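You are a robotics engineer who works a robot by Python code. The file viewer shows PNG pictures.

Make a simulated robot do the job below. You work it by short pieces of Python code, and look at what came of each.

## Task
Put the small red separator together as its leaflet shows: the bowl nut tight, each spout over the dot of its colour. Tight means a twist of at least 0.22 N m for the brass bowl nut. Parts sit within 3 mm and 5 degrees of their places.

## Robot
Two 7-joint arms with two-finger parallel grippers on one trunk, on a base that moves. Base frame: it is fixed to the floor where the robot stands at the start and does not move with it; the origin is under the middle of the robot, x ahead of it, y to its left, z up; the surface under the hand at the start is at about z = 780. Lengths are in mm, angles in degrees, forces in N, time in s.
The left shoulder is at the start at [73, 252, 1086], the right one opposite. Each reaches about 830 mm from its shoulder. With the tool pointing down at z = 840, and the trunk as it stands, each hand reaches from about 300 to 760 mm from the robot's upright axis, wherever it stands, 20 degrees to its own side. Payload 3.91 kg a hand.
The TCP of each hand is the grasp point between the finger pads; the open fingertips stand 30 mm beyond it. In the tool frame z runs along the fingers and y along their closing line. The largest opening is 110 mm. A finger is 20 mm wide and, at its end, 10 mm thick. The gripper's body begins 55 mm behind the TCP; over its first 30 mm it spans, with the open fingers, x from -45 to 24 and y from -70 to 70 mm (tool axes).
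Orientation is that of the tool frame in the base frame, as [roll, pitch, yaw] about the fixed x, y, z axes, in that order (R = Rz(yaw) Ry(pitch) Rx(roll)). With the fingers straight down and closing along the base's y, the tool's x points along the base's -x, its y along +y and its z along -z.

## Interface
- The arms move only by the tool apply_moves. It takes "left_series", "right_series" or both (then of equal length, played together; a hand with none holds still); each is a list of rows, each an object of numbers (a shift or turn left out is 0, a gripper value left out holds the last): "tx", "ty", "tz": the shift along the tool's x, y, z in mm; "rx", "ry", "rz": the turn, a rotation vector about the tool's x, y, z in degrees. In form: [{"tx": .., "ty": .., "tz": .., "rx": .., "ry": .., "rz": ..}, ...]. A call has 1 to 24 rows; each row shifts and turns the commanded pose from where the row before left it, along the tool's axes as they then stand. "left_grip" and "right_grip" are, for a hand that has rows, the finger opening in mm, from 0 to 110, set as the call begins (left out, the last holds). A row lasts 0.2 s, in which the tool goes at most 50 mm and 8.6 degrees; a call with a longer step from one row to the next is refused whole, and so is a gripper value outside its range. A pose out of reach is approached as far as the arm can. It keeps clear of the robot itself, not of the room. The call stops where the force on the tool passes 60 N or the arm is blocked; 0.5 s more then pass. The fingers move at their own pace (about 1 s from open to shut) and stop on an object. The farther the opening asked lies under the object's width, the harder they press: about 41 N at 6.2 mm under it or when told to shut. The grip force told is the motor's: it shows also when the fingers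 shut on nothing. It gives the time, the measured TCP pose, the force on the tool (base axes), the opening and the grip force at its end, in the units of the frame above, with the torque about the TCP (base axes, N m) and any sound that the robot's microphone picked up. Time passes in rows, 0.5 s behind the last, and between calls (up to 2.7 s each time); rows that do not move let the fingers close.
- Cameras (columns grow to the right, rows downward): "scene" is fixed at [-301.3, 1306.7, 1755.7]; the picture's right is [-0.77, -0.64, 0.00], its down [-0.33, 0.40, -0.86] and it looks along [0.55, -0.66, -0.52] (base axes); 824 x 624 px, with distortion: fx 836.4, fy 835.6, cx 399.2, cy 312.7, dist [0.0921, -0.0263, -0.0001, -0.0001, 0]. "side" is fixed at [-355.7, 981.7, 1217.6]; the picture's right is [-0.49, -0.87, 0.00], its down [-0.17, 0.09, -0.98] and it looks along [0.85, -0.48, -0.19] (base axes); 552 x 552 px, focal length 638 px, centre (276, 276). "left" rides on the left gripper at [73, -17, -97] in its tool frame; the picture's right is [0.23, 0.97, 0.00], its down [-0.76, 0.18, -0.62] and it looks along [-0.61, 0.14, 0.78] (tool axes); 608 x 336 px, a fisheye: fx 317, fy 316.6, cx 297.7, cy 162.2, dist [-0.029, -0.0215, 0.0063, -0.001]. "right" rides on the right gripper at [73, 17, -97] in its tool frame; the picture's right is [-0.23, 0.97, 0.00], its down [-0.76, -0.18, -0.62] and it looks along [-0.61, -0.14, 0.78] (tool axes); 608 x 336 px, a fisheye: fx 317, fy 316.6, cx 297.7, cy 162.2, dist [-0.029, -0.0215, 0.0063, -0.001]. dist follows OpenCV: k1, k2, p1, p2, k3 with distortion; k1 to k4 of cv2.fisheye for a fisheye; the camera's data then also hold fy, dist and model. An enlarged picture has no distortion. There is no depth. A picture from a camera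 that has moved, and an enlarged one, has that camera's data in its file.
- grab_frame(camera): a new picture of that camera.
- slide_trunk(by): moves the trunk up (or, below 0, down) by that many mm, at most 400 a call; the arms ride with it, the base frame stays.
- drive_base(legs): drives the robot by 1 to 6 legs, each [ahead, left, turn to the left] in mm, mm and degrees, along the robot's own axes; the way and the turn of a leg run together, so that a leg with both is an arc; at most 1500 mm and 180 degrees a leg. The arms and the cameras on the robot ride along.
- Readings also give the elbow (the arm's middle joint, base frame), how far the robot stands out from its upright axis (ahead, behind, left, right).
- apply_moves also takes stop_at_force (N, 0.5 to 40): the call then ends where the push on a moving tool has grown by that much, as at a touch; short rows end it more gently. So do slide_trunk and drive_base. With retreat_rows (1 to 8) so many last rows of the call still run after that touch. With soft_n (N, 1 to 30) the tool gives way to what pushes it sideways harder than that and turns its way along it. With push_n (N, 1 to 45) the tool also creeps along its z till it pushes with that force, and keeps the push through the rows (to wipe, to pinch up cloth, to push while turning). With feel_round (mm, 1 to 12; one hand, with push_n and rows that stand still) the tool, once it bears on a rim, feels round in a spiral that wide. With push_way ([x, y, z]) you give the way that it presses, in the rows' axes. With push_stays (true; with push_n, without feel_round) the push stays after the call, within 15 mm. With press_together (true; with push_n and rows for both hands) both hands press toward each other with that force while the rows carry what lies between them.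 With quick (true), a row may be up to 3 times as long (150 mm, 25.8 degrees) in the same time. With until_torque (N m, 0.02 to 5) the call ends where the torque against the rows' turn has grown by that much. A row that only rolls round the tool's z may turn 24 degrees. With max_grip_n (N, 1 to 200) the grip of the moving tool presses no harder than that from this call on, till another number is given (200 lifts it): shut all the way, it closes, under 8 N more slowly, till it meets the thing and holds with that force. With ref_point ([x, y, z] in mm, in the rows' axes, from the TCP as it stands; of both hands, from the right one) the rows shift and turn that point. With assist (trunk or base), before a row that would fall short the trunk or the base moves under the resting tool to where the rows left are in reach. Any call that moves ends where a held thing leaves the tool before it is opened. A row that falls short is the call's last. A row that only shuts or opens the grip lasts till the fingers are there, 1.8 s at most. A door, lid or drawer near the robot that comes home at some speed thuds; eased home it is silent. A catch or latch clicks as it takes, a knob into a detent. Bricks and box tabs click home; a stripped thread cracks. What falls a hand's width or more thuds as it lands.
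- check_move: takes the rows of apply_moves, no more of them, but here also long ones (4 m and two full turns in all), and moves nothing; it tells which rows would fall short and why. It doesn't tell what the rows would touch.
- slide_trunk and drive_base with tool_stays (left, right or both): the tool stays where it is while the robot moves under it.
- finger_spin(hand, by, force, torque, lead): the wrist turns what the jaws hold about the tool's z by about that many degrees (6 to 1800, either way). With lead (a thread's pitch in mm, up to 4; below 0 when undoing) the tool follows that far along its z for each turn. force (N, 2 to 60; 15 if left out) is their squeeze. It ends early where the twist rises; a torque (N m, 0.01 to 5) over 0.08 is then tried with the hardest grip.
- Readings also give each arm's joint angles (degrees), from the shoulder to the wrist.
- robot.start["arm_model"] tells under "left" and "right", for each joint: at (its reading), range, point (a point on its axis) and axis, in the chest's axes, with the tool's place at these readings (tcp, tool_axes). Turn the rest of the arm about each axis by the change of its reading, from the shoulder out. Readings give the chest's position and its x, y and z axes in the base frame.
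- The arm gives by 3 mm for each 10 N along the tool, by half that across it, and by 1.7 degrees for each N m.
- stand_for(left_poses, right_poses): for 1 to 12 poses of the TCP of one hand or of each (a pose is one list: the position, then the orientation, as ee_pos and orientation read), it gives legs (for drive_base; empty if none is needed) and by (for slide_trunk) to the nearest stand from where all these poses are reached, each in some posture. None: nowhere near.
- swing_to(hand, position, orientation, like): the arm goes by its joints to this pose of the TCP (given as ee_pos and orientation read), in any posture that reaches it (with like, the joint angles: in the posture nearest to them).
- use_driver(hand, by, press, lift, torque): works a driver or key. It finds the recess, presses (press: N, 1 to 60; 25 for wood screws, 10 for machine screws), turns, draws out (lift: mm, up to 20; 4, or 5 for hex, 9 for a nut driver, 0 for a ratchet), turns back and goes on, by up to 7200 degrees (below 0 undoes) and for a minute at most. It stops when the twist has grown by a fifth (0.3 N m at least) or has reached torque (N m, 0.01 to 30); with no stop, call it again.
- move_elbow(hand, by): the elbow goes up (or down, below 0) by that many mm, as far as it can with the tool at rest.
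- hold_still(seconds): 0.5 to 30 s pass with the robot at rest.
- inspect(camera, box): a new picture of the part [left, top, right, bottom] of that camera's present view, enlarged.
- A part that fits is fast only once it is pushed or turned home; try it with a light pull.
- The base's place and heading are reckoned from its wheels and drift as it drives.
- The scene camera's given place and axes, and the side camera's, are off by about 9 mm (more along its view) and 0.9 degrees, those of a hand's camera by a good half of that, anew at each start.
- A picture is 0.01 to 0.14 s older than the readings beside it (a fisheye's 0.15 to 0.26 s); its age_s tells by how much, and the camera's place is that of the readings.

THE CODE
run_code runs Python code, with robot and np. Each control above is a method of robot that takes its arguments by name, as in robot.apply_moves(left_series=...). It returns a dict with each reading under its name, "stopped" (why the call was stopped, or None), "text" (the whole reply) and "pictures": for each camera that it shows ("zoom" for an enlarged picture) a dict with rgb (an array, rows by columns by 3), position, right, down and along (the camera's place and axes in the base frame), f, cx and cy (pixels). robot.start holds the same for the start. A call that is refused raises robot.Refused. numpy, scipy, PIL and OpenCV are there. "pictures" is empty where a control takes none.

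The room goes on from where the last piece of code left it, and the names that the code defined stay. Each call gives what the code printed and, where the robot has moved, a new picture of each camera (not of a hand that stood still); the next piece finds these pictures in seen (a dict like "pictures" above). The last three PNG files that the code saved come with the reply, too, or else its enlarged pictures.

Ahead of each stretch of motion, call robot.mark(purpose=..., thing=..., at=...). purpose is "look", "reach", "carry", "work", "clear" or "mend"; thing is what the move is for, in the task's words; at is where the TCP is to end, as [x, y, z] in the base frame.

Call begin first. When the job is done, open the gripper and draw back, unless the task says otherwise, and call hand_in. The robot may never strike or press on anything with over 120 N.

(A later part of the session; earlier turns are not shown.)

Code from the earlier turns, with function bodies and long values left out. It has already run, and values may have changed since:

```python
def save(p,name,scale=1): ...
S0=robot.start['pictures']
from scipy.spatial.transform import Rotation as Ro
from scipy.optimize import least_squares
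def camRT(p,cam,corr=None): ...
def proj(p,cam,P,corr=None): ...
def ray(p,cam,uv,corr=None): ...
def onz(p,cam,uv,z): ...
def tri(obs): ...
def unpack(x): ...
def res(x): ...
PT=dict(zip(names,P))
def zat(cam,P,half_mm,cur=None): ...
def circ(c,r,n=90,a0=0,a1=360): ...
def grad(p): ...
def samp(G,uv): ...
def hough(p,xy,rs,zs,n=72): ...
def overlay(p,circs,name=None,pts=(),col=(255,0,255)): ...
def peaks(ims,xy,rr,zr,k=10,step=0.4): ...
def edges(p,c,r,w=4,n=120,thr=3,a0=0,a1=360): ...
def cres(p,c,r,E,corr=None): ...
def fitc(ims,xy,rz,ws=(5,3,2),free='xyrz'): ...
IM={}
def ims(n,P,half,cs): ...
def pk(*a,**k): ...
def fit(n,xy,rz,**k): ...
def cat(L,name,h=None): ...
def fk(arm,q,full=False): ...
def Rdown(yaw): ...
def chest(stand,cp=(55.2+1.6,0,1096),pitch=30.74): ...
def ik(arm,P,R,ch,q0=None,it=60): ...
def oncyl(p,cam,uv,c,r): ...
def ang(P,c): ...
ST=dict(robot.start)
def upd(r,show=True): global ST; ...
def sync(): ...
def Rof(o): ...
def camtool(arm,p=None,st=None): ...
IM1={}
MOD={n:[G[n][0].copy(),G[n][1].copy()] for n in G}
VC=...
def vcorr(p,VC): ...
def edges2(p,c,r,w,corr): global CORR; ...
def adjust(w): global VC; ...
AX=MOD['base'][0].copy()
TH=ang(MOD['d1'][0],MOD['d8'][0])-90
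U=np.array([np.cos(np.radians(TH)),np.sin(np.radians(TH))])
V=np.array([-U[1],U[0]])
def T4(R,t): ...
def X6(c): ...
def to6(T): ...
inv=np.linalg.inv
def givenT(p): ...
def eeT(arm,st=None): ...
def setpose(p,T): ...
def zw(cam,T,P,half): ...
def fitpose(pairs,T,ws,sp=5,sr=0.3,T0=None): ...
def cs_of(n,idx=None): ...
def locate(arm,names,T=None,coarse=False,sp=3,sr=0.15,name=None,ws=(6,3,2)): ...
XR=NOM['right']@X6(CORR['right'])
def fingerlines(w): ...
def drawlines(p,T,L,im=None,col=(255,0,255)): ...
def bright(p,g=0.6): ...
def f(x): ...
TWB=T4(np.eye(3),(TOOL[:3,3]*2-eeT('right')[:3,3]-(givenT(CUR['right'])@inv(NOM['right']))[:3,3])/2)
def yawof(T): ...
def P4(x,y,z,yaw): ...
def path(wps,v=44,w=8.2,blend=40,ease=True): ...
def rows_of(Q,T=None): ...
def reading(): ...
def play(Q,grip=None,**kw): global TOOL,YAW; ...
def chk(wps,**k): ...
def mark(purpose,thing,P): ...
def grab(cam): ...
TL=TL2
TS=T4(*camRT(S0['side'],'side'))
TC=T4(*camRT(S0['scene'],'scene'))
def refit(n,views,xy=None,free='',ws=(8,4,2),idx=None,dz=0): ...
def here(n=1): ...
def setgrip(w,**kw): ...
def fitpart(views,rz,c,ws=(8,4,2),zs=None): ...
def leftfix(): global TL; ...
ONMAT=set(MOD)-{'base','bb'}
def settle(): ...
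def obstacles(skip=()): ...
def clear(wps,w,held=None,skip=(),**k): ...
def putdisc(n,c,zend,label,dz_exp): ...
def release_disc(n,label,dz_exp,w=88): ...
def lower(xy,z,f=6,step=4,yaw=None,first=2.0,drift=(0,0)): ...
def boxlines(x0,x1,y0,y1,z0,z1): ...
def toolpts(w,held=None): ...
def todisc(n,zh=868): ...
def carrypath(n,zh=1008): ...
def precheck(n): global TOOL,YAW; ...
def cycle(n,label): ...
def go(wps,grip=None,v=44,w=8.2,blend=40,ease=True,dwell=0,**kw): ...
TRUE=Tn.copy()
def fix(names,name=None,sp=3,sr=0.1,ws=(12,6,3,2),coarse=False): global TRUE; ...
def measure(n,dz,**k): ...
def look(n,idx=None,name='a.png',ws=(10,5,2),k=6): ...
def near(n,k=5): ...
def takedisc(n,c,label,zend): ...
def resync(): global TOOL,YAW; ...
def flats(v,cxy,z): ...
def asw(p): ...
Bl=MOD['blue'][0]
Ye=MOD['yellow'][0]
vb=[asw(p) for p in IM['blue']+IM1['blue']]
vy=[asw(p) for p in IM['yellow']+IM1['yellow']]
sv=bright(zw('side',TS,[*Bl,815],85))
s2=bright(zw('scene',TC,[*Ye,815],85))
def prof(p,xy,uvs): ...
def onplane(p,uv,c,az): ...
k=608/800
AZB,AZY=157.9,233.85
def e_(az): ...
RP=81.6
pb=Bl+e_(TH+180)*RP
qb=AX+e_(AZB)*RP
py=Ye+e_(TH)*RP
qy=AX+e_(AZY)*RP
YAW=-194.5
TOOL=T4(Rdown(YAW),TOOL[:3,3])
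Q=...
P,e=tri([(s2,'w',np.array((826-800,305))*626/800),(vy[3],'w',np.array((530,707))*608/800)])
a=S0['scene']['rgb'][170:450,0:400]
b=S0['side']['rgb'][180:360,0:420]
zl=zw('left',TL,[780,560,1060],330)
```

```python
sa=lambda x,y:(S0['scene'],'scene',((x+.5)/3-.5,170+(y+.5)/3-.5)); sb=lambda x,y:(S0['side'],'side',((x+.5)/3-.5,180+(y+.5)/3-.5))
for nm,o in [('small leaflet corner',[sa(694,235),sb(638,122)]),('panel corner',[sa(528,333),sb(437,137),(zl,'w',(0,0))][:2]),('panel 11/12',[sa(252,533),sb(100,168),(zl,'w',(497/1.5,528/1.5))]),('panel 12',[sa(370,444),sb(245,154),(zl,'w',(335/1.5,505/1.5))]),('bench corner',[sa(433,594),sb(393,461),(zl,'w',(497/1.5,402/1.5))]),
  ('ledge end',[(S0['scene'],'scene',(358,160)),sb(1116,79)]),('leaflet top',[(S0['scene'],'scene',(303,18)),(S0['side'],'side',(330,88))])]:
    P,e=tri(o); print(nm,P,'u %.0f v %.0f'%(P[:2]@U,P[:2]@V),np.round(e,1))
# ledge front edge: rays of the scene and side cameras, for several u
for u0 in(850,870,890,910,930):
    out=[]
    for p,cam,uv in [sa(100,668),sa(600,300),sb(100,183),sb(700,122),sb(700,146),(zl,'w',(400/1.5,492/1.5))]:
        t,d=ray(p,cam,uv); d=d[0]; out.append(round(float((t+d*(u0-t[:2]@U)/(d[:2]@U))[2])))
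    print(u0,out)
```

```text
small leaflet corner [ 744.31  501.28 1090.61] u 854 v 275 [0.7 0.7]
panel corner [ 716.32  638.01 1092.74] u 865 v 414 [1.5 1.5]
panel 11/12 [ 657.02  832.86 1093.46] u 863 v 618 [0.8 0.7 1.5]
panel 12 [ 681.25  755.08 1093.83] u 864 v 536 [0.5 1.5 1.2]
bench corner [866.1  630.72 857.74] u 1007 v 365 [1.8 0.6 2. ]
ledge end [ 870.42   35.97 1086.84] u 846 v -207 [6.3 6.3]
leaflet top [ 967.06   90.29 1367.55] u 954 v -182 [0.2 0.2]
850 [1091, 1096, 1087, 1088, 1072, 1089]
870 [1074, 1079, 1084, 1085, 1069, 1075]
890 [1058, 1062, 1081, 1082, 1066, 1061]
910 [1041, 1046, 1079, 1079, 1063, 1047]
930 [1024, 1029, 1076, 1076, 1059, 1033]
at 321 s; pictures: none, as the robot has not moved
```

```python
def test(Q): return robot.check_move(right_series=rows_of(np.array(Q))[0])['text']
pre=[[*AX,1070,-180],[*(AX+pb)/2,1000,-90],[*pb,900,TH-20],[*pb,821,TH],[*pb,900,TH],[*(pb+qb)/2,1050,TH-19]]
for z in(1050,1058,1065):
    print(z,test(pre+[[*qb,z,AZB-180],[*qb,1000,AZB-180],[*qb,959,AZB-180],[*qb,1020,AZB-180]]))
AYP=12.3; rot=AZY-360-AYP; print(rot)
for phi,yw in((102,12),(122,32),(162,-108),(192,-78),(210,-60)):
    p_=Ye+e_(phi)*53; q_=AX+e_(phi+rot)*53
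    print(phi,yw,test([[*AX,1070,-180],[*(AX+p_)/2,1000,(yw-180)/2],[*p_,900,yw],[*p_,841,yw],[*p_,900,yw],[*(p_+q_)/2,1060,yw+rot/2],[*q_,1080,yw+rot],[*q_,1005,yw+rot]]))
```

```text
1050 every row is in reach
1058 every row is in reach
1065 every row is in reach
-138.45000000000002
102 12 every row is in reach
122 32 every row is in reach
162 -108 every row is in reach
192 -78 right hand would fall short: row 7, 8 (row 7: the arm would meet the robot's body; short by 14.0 mm and 3.0 degrees; no clear posture reaches the last pose from here; it does with the base 100.0 mm ahead and 0.0 to the left; it does with the tool turned by [12.0, -9.0, 0.0] degrees about the base axes; with assist the robot looks for a place from which the rows are in reach)
210 -60 right hand would fall short: row 7, 8 (row 7: the arm would meet the robot's body; short by 20.0 mm and 4.0 degrees; no clear posture reaches the last pose from here; it does with the base 100.0 mm ahead and 0.0 to the left; it does with the tool turned by [14.0, -5.0, 0.0] degrees about the base axes; with assist the robot looks for a place from which the rows are in reach)
at 321 s; pictures: scene, side
```

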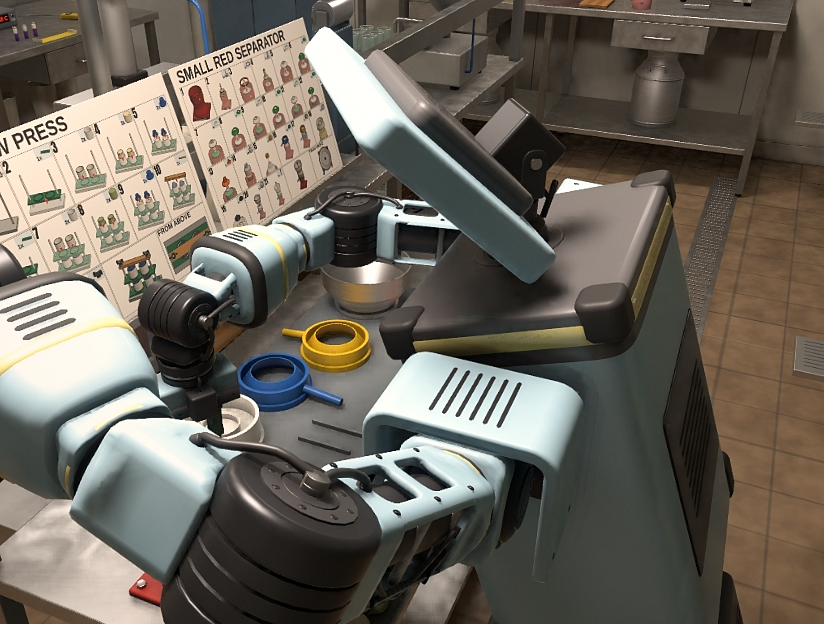

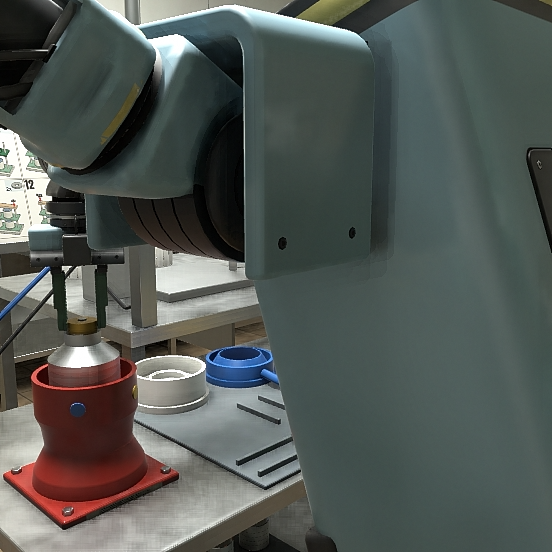

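```python
mark('clear','brass bowl nut',[*AX,1062]); setgrip(46)
YAW=-194.5; resync(); TOOL[:3,:3]=Rdown(yawof(TOOL)); fix(['base','hoodS']); print(YAW)
STACK=[(66,936.5),(45,958),(35,968),(23,991.5),(19,1008)]
x0=TOOL[:2,3].copy(); d=pb-x0; d/=np.linalg.norm(d); y0=YAW; y1=y0+178
wp=[[*x0,1065,y0+18],[*(x0+d*110),1050,y0+60],[*pb,925,y1-18],[*pb,885,y1]]; bl=[22,50,25]
clear(wp,46,skip=(),blend=bl,w=8.5)
mark('reach','blue spout',[*pb,821])
r=go(wp,blend=bl,w=8.5,dwell=3)
c,e,m=look('blue')
```

```text
t 322.0 stop: None grip 46.3 0.1 F [0.4, -0.4, 0.8] M [-0.04, -0.01, 0.02]
locate right res 0.27 n 168 shift(world) [-0.66  1.5  -0.25] rot [-0.05 -0.   -0.  ]
  tool [ 457.03  810.68 1025.48] vs plan [-0.73  1.54 -0.19] yaw 165.30
-194.70261798457227
Traceback (most recent call last):
  File "code82", line 7, in <module>
    clear(wp,46,skip=(),blend=bl,w=8.5)
    ~~~~~^^^^^^^^^^^^^^^^^^^^^^^^^^^^^^
TypeError: clear() got multiple values for argument 'w'
at 322 s; pictures: scene, right, side, 753_zoom.png, 754_zoom.png
```

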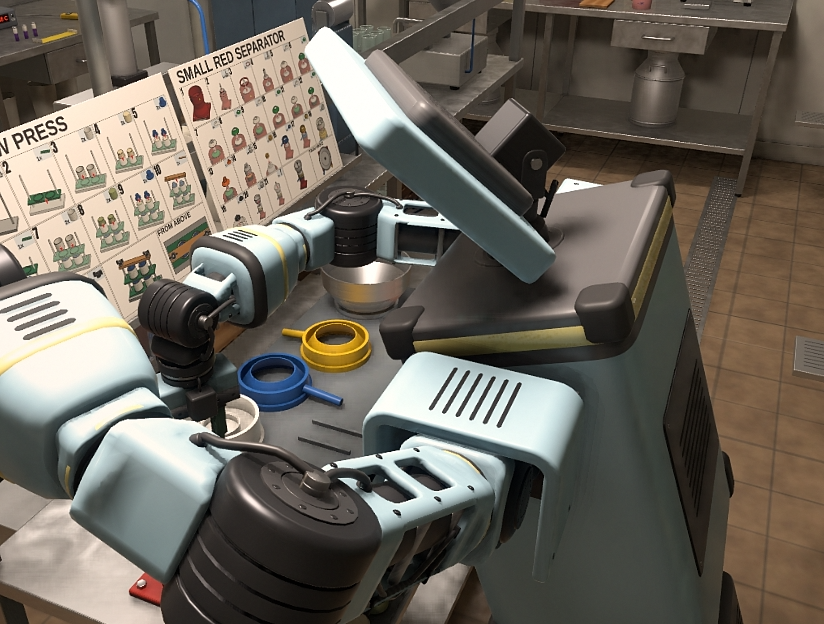

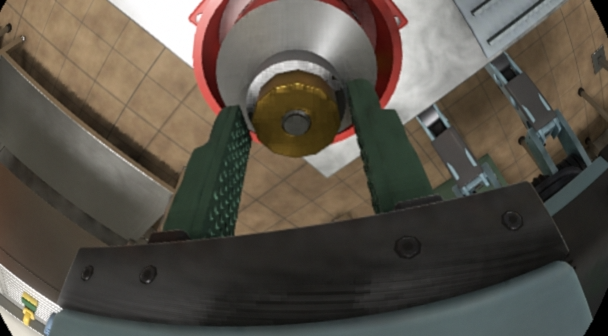

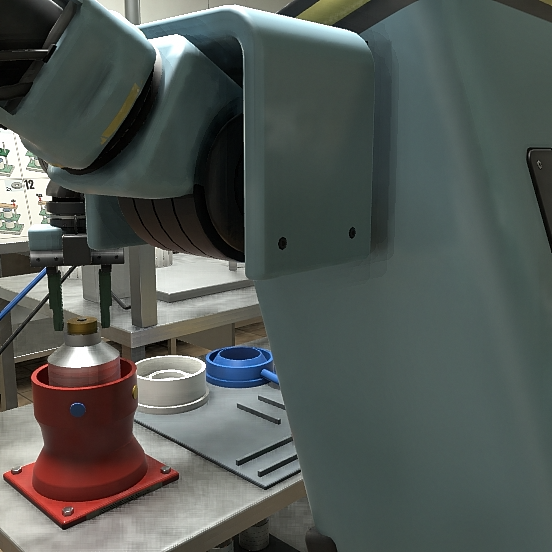

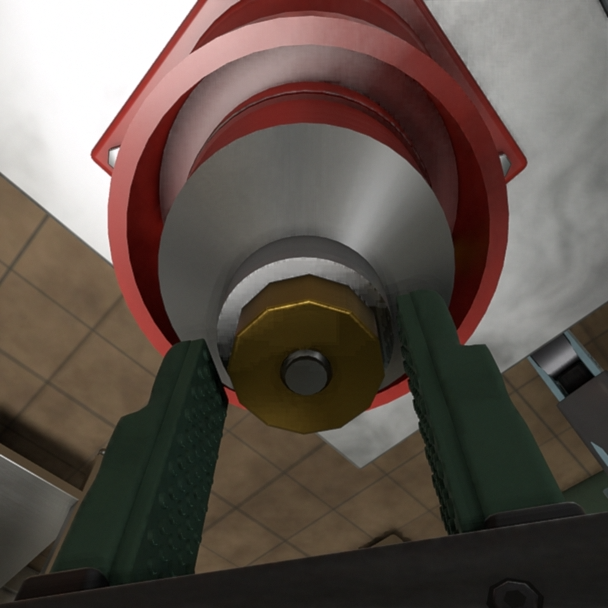

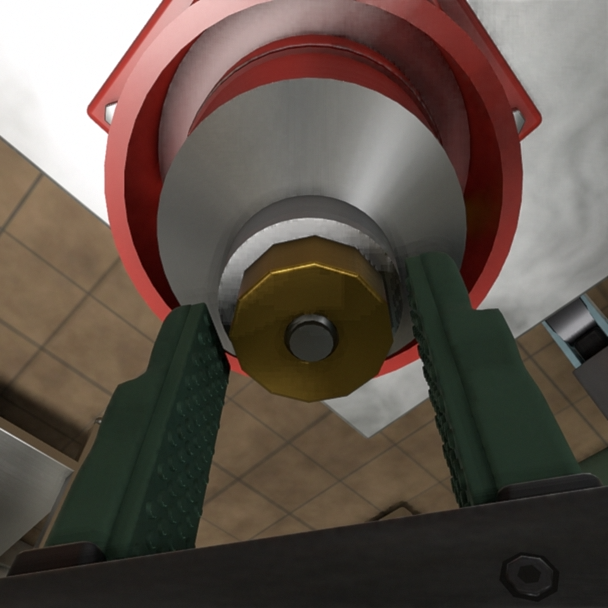

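```python
print(len(path(wp,blend=bl,w=8.5)))
clear(wp,46,blend=bl)
mark('reach','blue spout',[*pb,821])
r=go(wp,blend=bl,w=8.5,dwell=3)
c,e,m=look('blue')
print(ST['right_orientation'],np.degrees(TRUE[:2,2]))
```

```text
24
rows 24 clearance {'sep': 3.8}
t 327.2 stop: None | at [633.36 439.84 882.28] yaw -17.1 | off plan [ 0.72  0.27 -2.72] | F [-1.2, 0.2, 0.3] M [0.0, 0.02, 0.0] grip 46.3 0.0
    ["right joints allow a turn about the tool's z of: [270.0, -70.0]"]
locate right res 0.52 n 253 shift(world) [-0.01 -0.32 -2.26] rot [ 0.06 -0.07  0.09]
  tool [632.48 439.18 882.67] vs plan [-0.16 -0.39 -2.33] yaw -16.82
blue at [711.86 462.33] moved [0.83 0.1 ] res 0.47 n 126
[179.8, -0.6, 162.9] [-0.05  0.03]
at 328 s; pictures: scene, right, side, a.png
```

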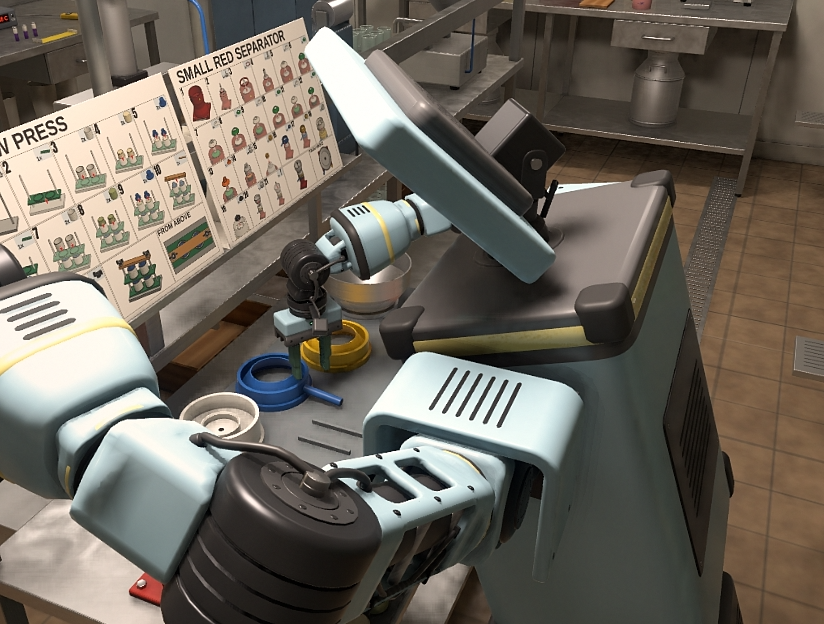

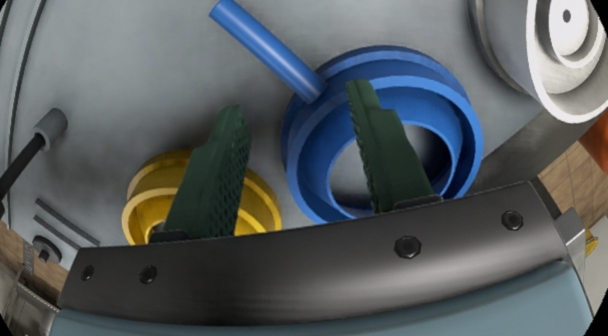

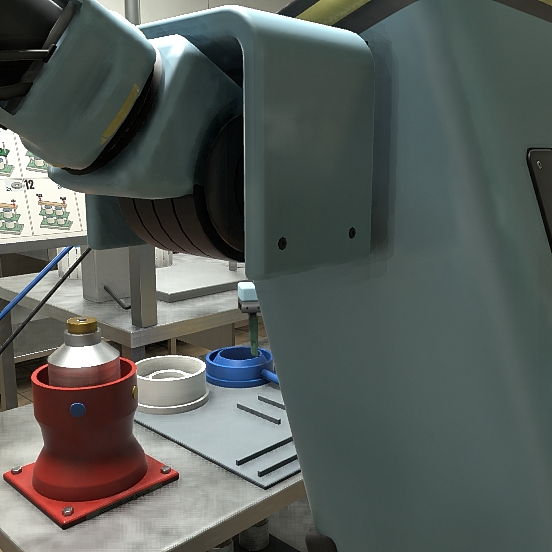

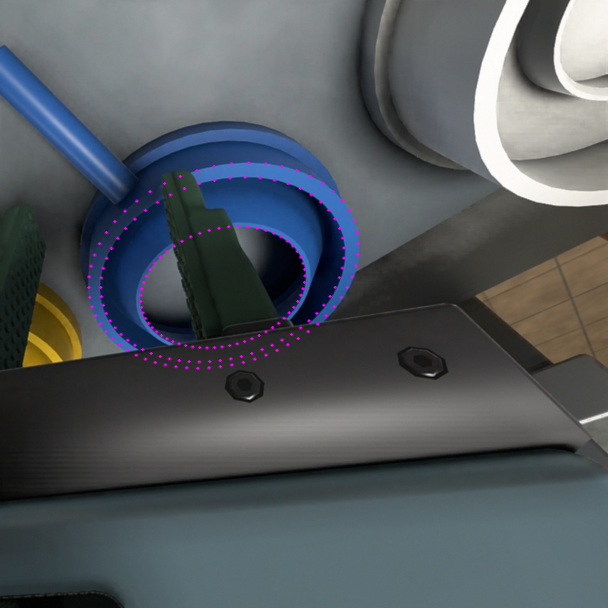

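```python
MOD['blue'][1]=np.array([(39.5,833.3),(41.9,833.3),(59.8,827.3),(65.9,827.3),(71.2,801.3)]); MOD['yellow'][1]=MOD['blue'][1].copy()
T=fix(['blue','yellow','chamber','plug','float'],sr=0.6,name='a.png'); T=locate('right',['blue','yellow','chamber','plug'],T=T@XR,sp=3,sr=0.6,ws=(4,2))@inv(XR)
A=TWB@eeT('right'); print('tilt img',np.degrees(T[:2,2]),'read',np.degrees(A[:2,2]),'yaw',yawof(T),yawof(A),T[:3,3])
v=zw('right',T@XR,[*Bl,820],95); print(fitpart([v],MOD['blue'][1],[*Bl,0],(6,3,2),zs=1))
```

```text
locate right res 0.25 n 652 shift(world) [ 1.26 -0.06 -0.02] rot [ 0.65 -0.23  0.26]
  tool [632.58 439.25 881.86] vs plan [ 0.11  0.07 -0.81] yaw -17.05
locate right res 0.25 n 642 shift(world) [ 0.21 -0.19  0.1 ] rot [ 0.1   0.   -0.01]
tilt img [-0.66  0.36] read [-0.51  0.37] yaw -17.04193495494074 -17.102094365328714 [632.65 439.15 881.84]
(array([710.94, 462.26,   0.  ]), 0.2580675776435035, 259)
at 328 s; pictures: a.png
```

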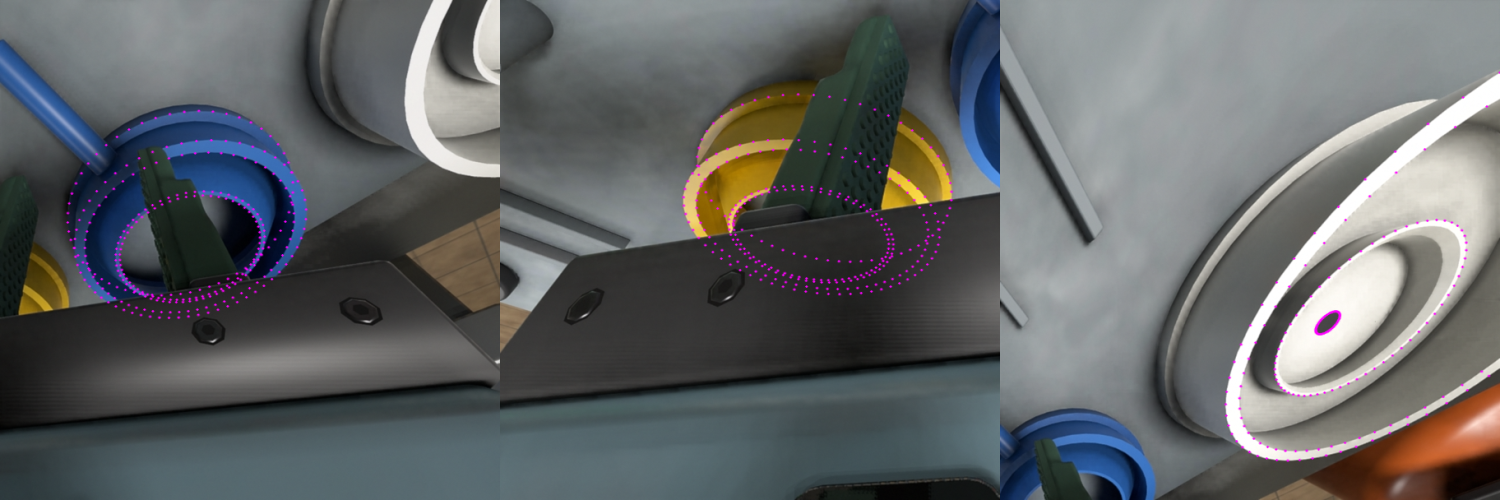

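```python
TOOL=T.copy(); TRUE=T.copy()
go([[*pb,870,TH],[*pb,822.5,TH]],grip=34,v=22,blend=6,dwell=3)
T=fix(['blue','yellow','chamber','plug'],sr=0.2)
v=zw('right',TRUE@XR,[*(Bl-U*45),812],75); o=fitpart([v],MOD['blue'][1],[*Bl,0],(6,3,2),zs=1); print(o,'centre in tool',(inv(TRUE)@[*o[0][:2],827.3,1])[:3],np.degrees(TRUE[:2,2]))
overlay(bright(v),cs_of('blue'),'a.png')
```

```text
t 330.2 stop: None | at [631.46 439.64 822.58] yaw 16.1 | off plan [-1.18  0.07  0.08] | F [0.7, 0.0, -0.2] M [0.0, 0.02, 0.0] grip 34.2 0.1
    ["right joints allow a turn about the tool's z of: [310.0, -40.0]"]
locate right res 0.24 n 314 shift(world) [-0.19  0.51  0.01] rot [ 0.05 -0.05 -0.32]
  tool [632.38 439.94 822.45] vs plan [-0.26  0.38 -0.05] yaw 16.34
(array([711.05, 462.18,   0.  ]), 0.25177062747566253, 35) centre in tool [-81.75  -0.82  -4.99] [-0.03 -0.24]
at 330 s; pictures: scene, right, side, a.png
```

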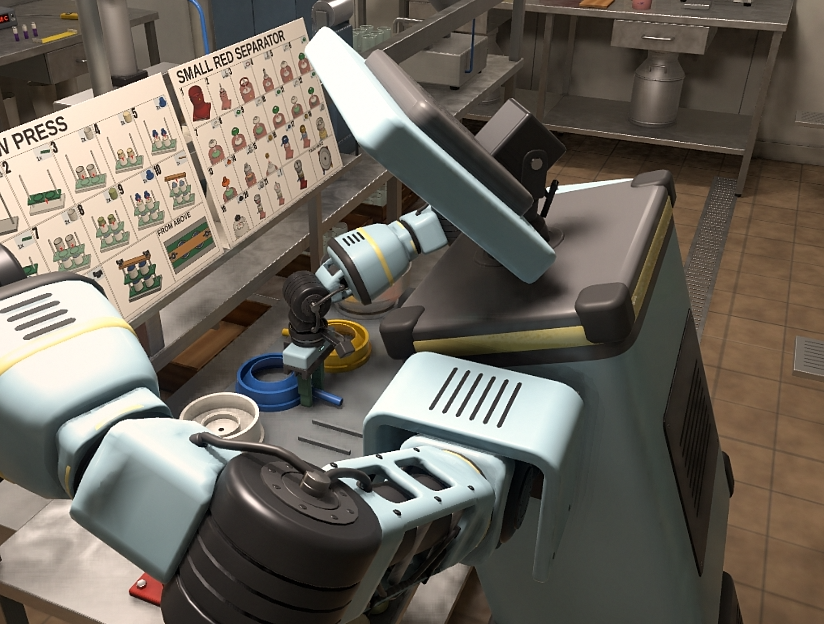

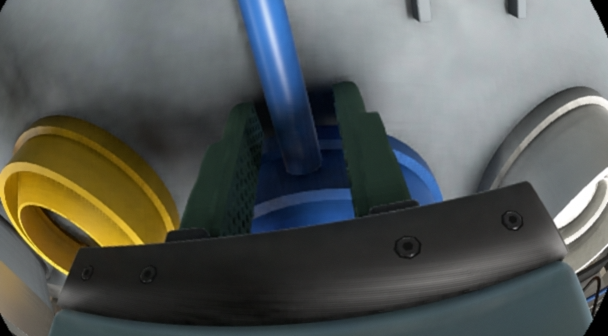

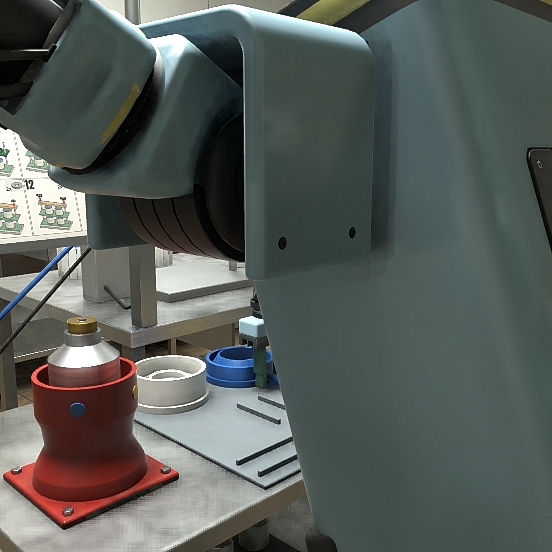

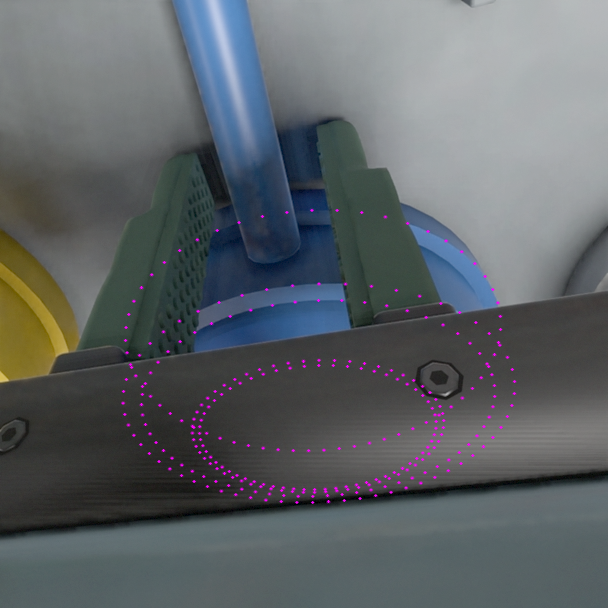

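```python
setgrip(0,max_grip_n=200)
assert 11<ST['right_grip_width']<20
ONMAT.discard('blue')
mark('carry','blue spout',[*qb,959])
x0=TOOL[:2,3].copy()
r=go([[*x0,850,TH],[*(x0-U*15),885,TH]],v=25,blend=15,dwell=3)
T=fix(['yellow','chamber','plug'],sr=0.2)
def circ3(C,Rm,r,z,n=90):
    a=np.linspace(0,2*np.pi,n,endpoint=False); return np.c_[r*np.cos(a),r*np.sin(a),np.full(n,z)]@Rm.T+C
def fit5(views,rz,C,tilt=(0,0),ws=(10,6,3,2)):
    """part with a free lean: circles (r, z above its own origin); C is its origin in the world"""
    x=np.r_[C,tilt].astype(float); x0=x.copy()
    Tm=lambda x:T4(Ro.from_rotvec(np.radians([x[3],x[4],0])).as_matrix(),x[:3])
    for p in views: grad(p)
    for w in ws:
        obs=[]
        for p in views:
            q=setpose(p,inv(Tm(x))@givenT(p))
            for r,z in rz:
                E=edges(q,[0,0,z],r,w,n=120,thr=3)
                if len(E)>8: obs.append((p,r,z,E))
        def f(x):
            Ti=inv(Tm(x)); return np.concatenate([cres(setpose(p,Ti@givenT(p)),np.array([0,0,z]),r,E) for p,r,z,E in obs]+[(x-x0)*0.05])
        s=least_squares(f,x,loss='cauchy',f_scale=max(0.6,w/5),diff_step=None,x_scale=1); x=s.x
    return x,Tm(x),float(np.median(np.abs(s.fun))),int((np.abs(s.fun)<1).sum())
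def show5(views,rz,Tm,name='a.png',h=550):
    cat([overlay(setpose(bright(p,0.8),inv(Tm)@givenT(p)),[([0,0,z],r) for r,z in rz]) for p in views],name,h=h)
RZS=MOD['blue'][1]-[0,789.5]
C0=(TRUE@[-81.75,0,33,1])[:3]; print(C0)
vs=[zw('scene',TC,C0+[0,0,25],95),zw('side',TS,C0+[0,0,25],95),zw('right',TRUE@XR,C0+[*(-U*40),25],75)]
x,Tm,e,m=fit5(vs,RZS,C0); print(x,e,m,'in tool',(inv(TRUE)@Tm)[:3,3]); show5(vs,RZS,Tm)
```

```text
t 331.0 stop: None grip 14.9 41.0 F [-0.2, 0.5, 0.8] M [0.03, -0.12, 0.03]
t 332.9 stop: None | at [617.66 435.84 884.18] yaw 16.2 | off plan [-0.31  0.06 -0.82] | F [-0.5, -0.4, -1.8] M [-0.04, 0.09, 0.0] grip 14.9 40.9
    ["right joints allow a turn about the tool's z of: [300.0, -40.0]"]
locate right res 0.25 n 583 shift(world) [0.63 0.43 0.36] rot [ 0.15 -0.13 -0.29]
  tool [618.37 435.9  885.17] vs plan [0.4  0.12 0.17] yaw 16.27
[696.77 458.63 851.87]
[696.96 458.3  851.71   0.18  -0.08] 0.2578732401288179 748 in tool [-81.84  -0.37  33.16]
at 333 s; pictures: scene, right, side, a.png
```

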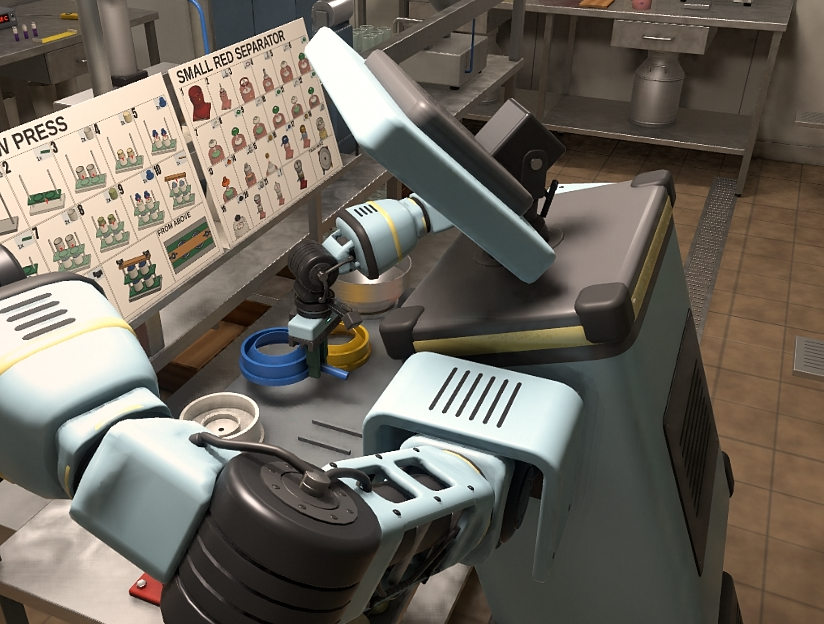

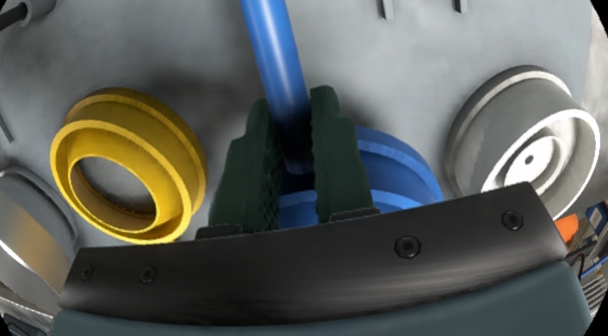

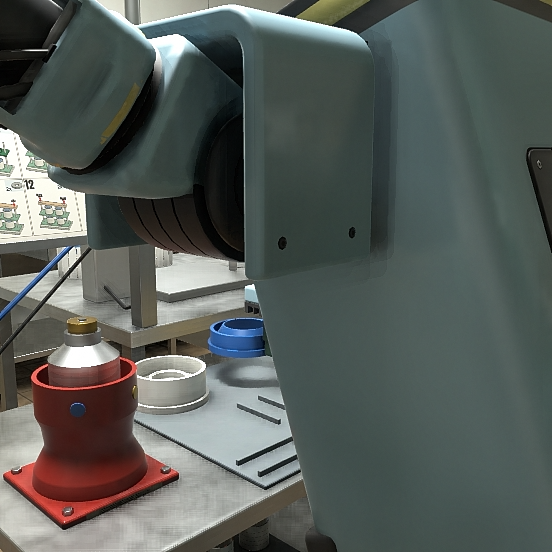

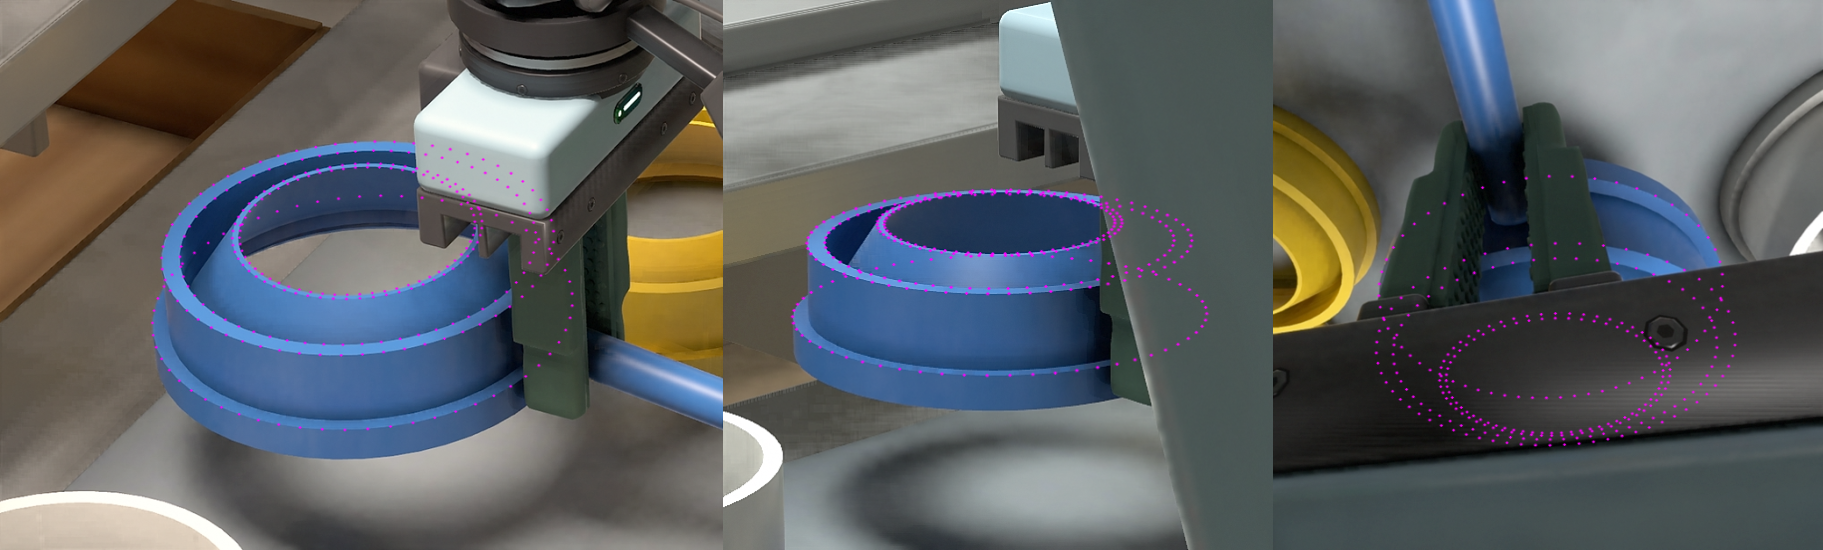

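```python
off=(inv(TRUE)@Tm)[:3,3]; YB=AZB-180
qb=AX-(Rdown(YB)@off)[:2]; print(qb)
x0=TOOL[:2,3].copy()
wp=[[*(x0-U*45+V*60),990,TH-8],[*(qb-V*170),1060,YB+8],[*qb,1060,YB],[*qb,979,YB]]; bl=[50,50,22]
clear(wp[:-1],15,held=(-81.8,0,71.3,33.2),blend=bl[:-1],v=38)
Q=path(wp,v=38,blend=bl); print(len(Q),robot.check_move(right_series=rows_of(Q)[0])['text'])
r=go(wp,blend=bl,v=38,dwell=3); settle()
fix(['base','hoodS'],sr=0.15); leftfix()
C0=(TRUE@[*off,1])[:3]; print('expected',C0[:2]-AX,C0[2])
vs=[zw('left',TL,C0+[0,0,15],95),zw('side',TS,C0+[0,0,10],95),zw('right',TRUE@XR,C0+[*(e_(AZB)*40),15],75)]
x,Tm,e,m=fit5(vs,RZS,C0); print('off axis',x[:2]-AX,x[2:],e,m,'in tool',(inv(TRUE)@Tm)[:3,3]); show5(vs,RZS,Tm)
```

```text
[381.59 841.57]
rows 17 clearance {'sep': 18.8}
19 every row is in reach
t 337.8 stop: None | at [378.56 842.74 977.88] yaw -22.0 | off plan [-3.04  1.17 -1.12] | F [-0.1, -0.9, -1.2] M [0.02, 0.1, 0.02] grip 14.9 40.9
    ["right joints allow a turn about the tool's z of: [220.0, -120.0]"]
locate right res 0.65 n 28 shift(world) [ 0.76  1.93 -1.04] rot [ 0.01  0.01 -0.01]
  tool [382.36 843.53 977.95] vs plan [ 0.77  1.96 -1.05] yaw -22.09
locate left res 0.26 n 222 shift(world) [-0.02  0.02 -0.04] rot [0. 0. 0.]
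expected [0.77 1.98] 944.7788332031874
off axis [-3.11 -0.2 ] [944.82   0.19  -0.22] 0.2794912031222805 679 in tool [-79.06  -3.85  33.13]
at 338 s; pictures: scene, right, side, a.png
```

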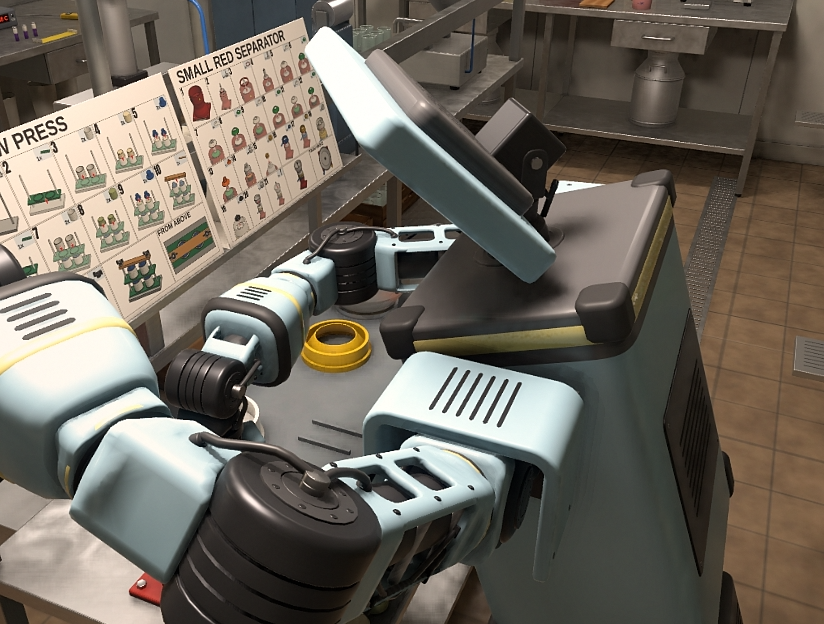

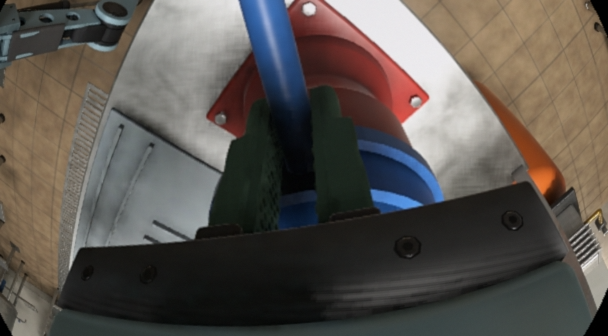

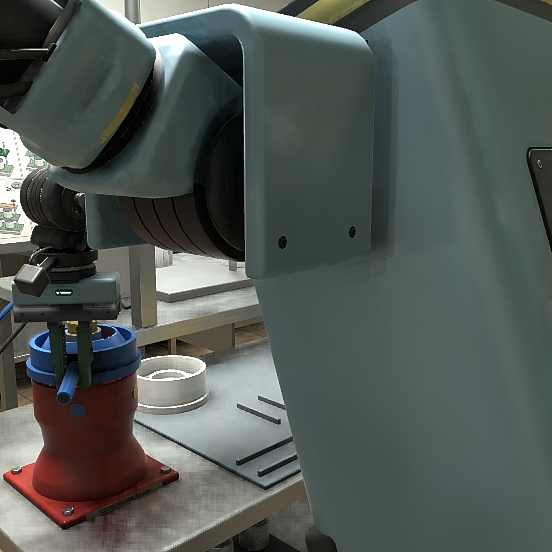

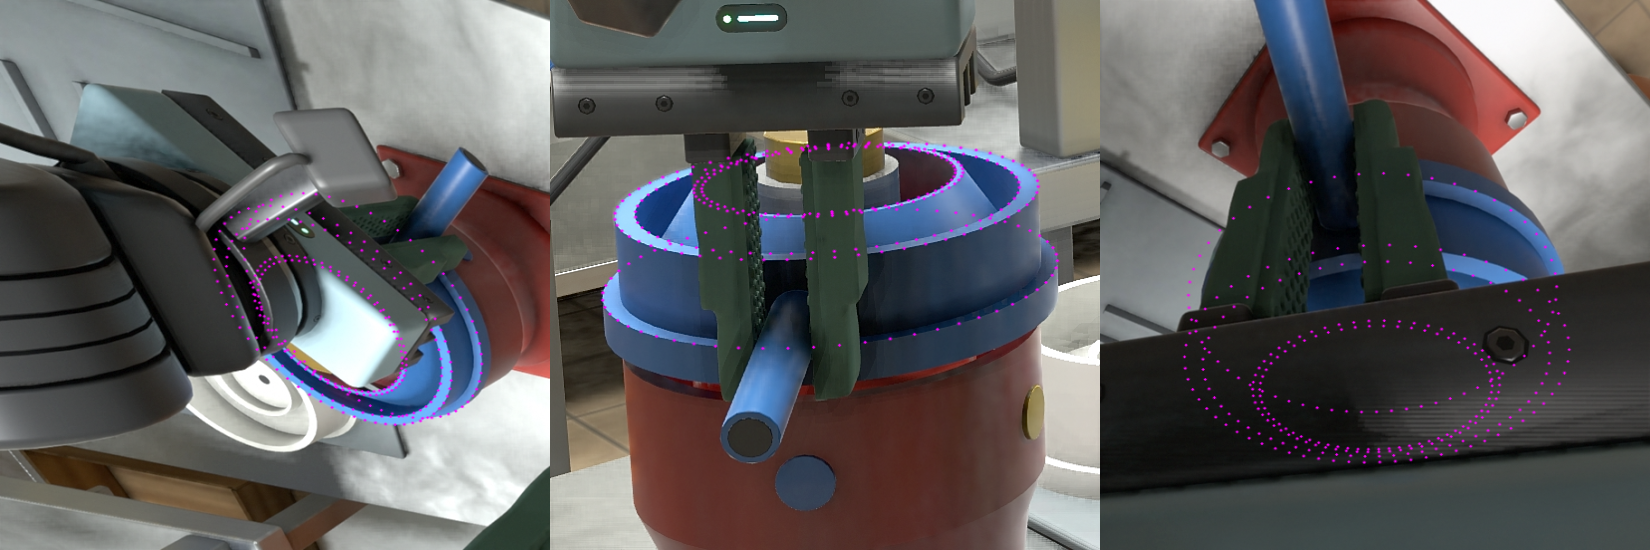

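```python
x,Tm,e,m=fit5(vs[:2],RZS,x[:3],x[3:],ws=(4,2)); print('off axis',x[:2]-AX,x[2:],e,m)
TOOL[:3,3]=x[:3]-Rdown(YB)@off; print(TOOL[:3,3])
z0=TOOL[2,3]; tgt=TOOL[:2,3]+AX-x[:2]
r=lower(tgt,z0-(x[2]-922),f=4,step=2,first=1.5)
settle(); leftfix()
def held5(rz,off,views='ls',name='a.png',half=95,ws=(10,6,3,2),C0=None):
    C0=(TOOL@[*off,1])[:3] if C0 is None else np.array(C0,float); zc=rz[:,1].mean()*0.6
    vs=[zw({'l':'left','s':'side','r':'right','c':'scene'}[k],{'l':TL,'s':TS,'r':TRUE@XR,'c':TC}[k],C0+[0,0,zc],half) for k in views]
    vs=[v for v in vs if v is not None]
    x,Tm,e,m=fit5(vs,rz,C0,ws=ws); print('off axis',x[:2]-AX,'bottom %.2f'%x[2],'lean',x[3:],'res %.2f n %d'%(e,m)); show5(vs,rz,Tm,name); return x
x=held5(RZS,off)
```

```text
off axis [-3.2 -0.2] [944.83   0.18  -0.21] 0.26522930446152454 617
[378.39 841.37 977.99]
t 341.0 stop: stopped in row 11 (right hand): the force on the tool changed by as much as was asked; the commanded pose now lies on the row's line, as far along as the tool got | at [381.66 841.94 962.88] yaw -22.0 | off plan [0.06 0.37 7.72] | F [1.4, 0.1, 0.6] M [0.0, 0.08, -0.02] grip 14.9 40.6
    ["right joints allow a turn about the tool's z of: [220.0, -120.0]", "stopped in row 11 (right hand): the force on the tool changed by as much as was asked; the commanded pose now lies on the row's line, as far along as the tool got"]
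locate left res 0.26 n 211 shift(world) [-0.06  0.07  0.08] rot [-0.   -0.01 -0.  ]
off axis [ 0.42 -0.84] bottom 928.67 lean [ 0.01 -0.23] res 0.26 n 561
at 342 s; pictures: scene, right, side, a.png
```

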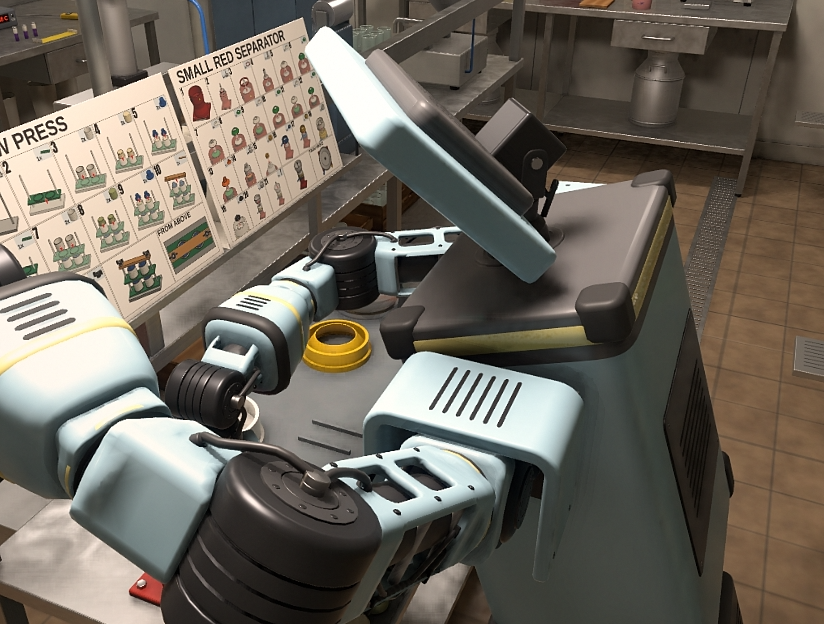

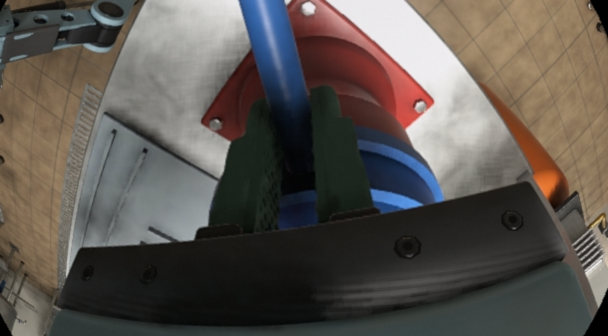

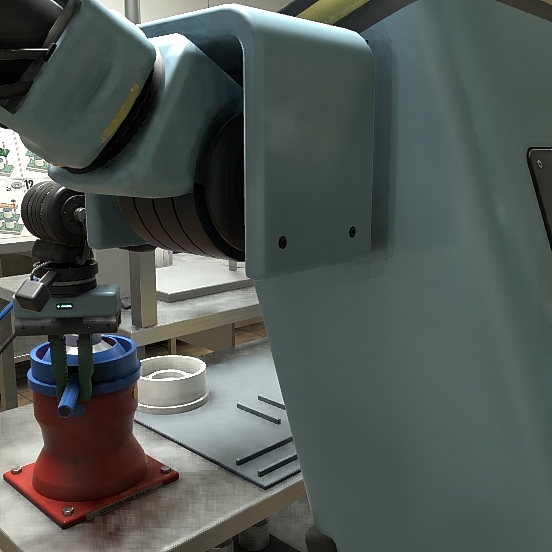

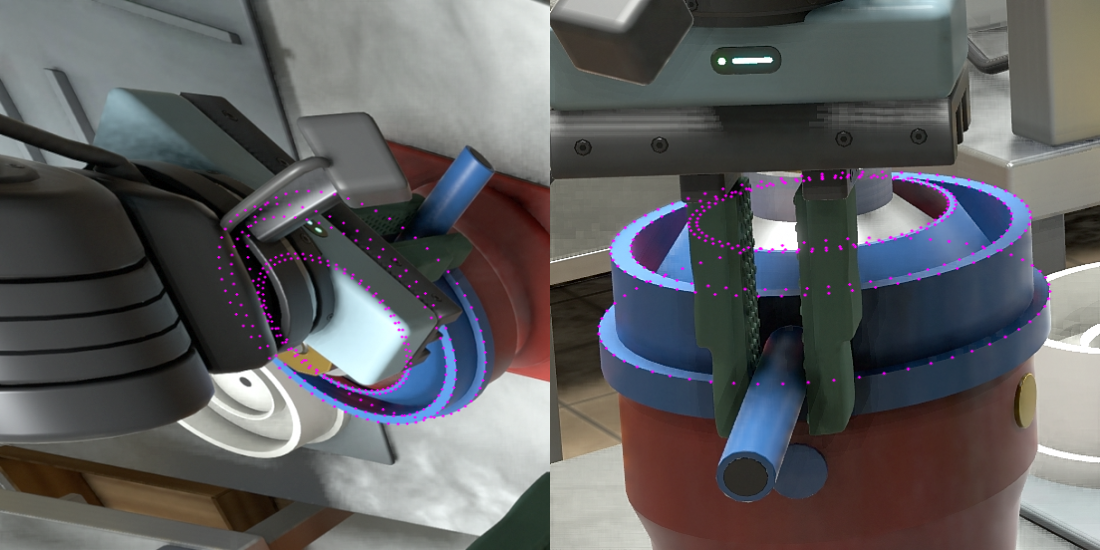

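```python
mark('clear','blue spout',[*qb,1060]); setgrip(44); settle(); leftfix()
x=held5(RZS,off,C0=x[:3])
Pt=np.r_[AX+e_(AZB)*142.7,x[2]+13.6]
vt=[zw('left',TL,Pt,22),zw('side',TS,Pt,22)]
cat([overlay(v,[],pts=[Pt]) for v in vt],'b.png',h=552)
BLUE=x.copy()
```

```text
t 342.1 stop: None grip 43.9 0.0 F [-0.4, -0.4, -0.2] M [0.03, -0.01, 0.02]
locate left res 0.25 n 210 shift(world) [-0.08  0.07  0.  ] rot [ 0. -0.  0.]
off axis [ 0.33 -0.83] bottom 928.50 lean [-0.03 -0.05] res 0.26 n 590
Traceback (most recent call last):
  File "code89", line 6, in <module>
    cat([overlay(v,[],pts=[Pt]) for v in vt],'b.png',h=552)
         ~~~~~~~^^^^^^^^^^^^^^^
  File "code10", line 33, in overlay
    im=p['rgb'].copy()
       ~^^^^^^^
TypeError: 'NoneType' object is not subscriptable
at 343 s; pictures: scene, right, side, a.png
```

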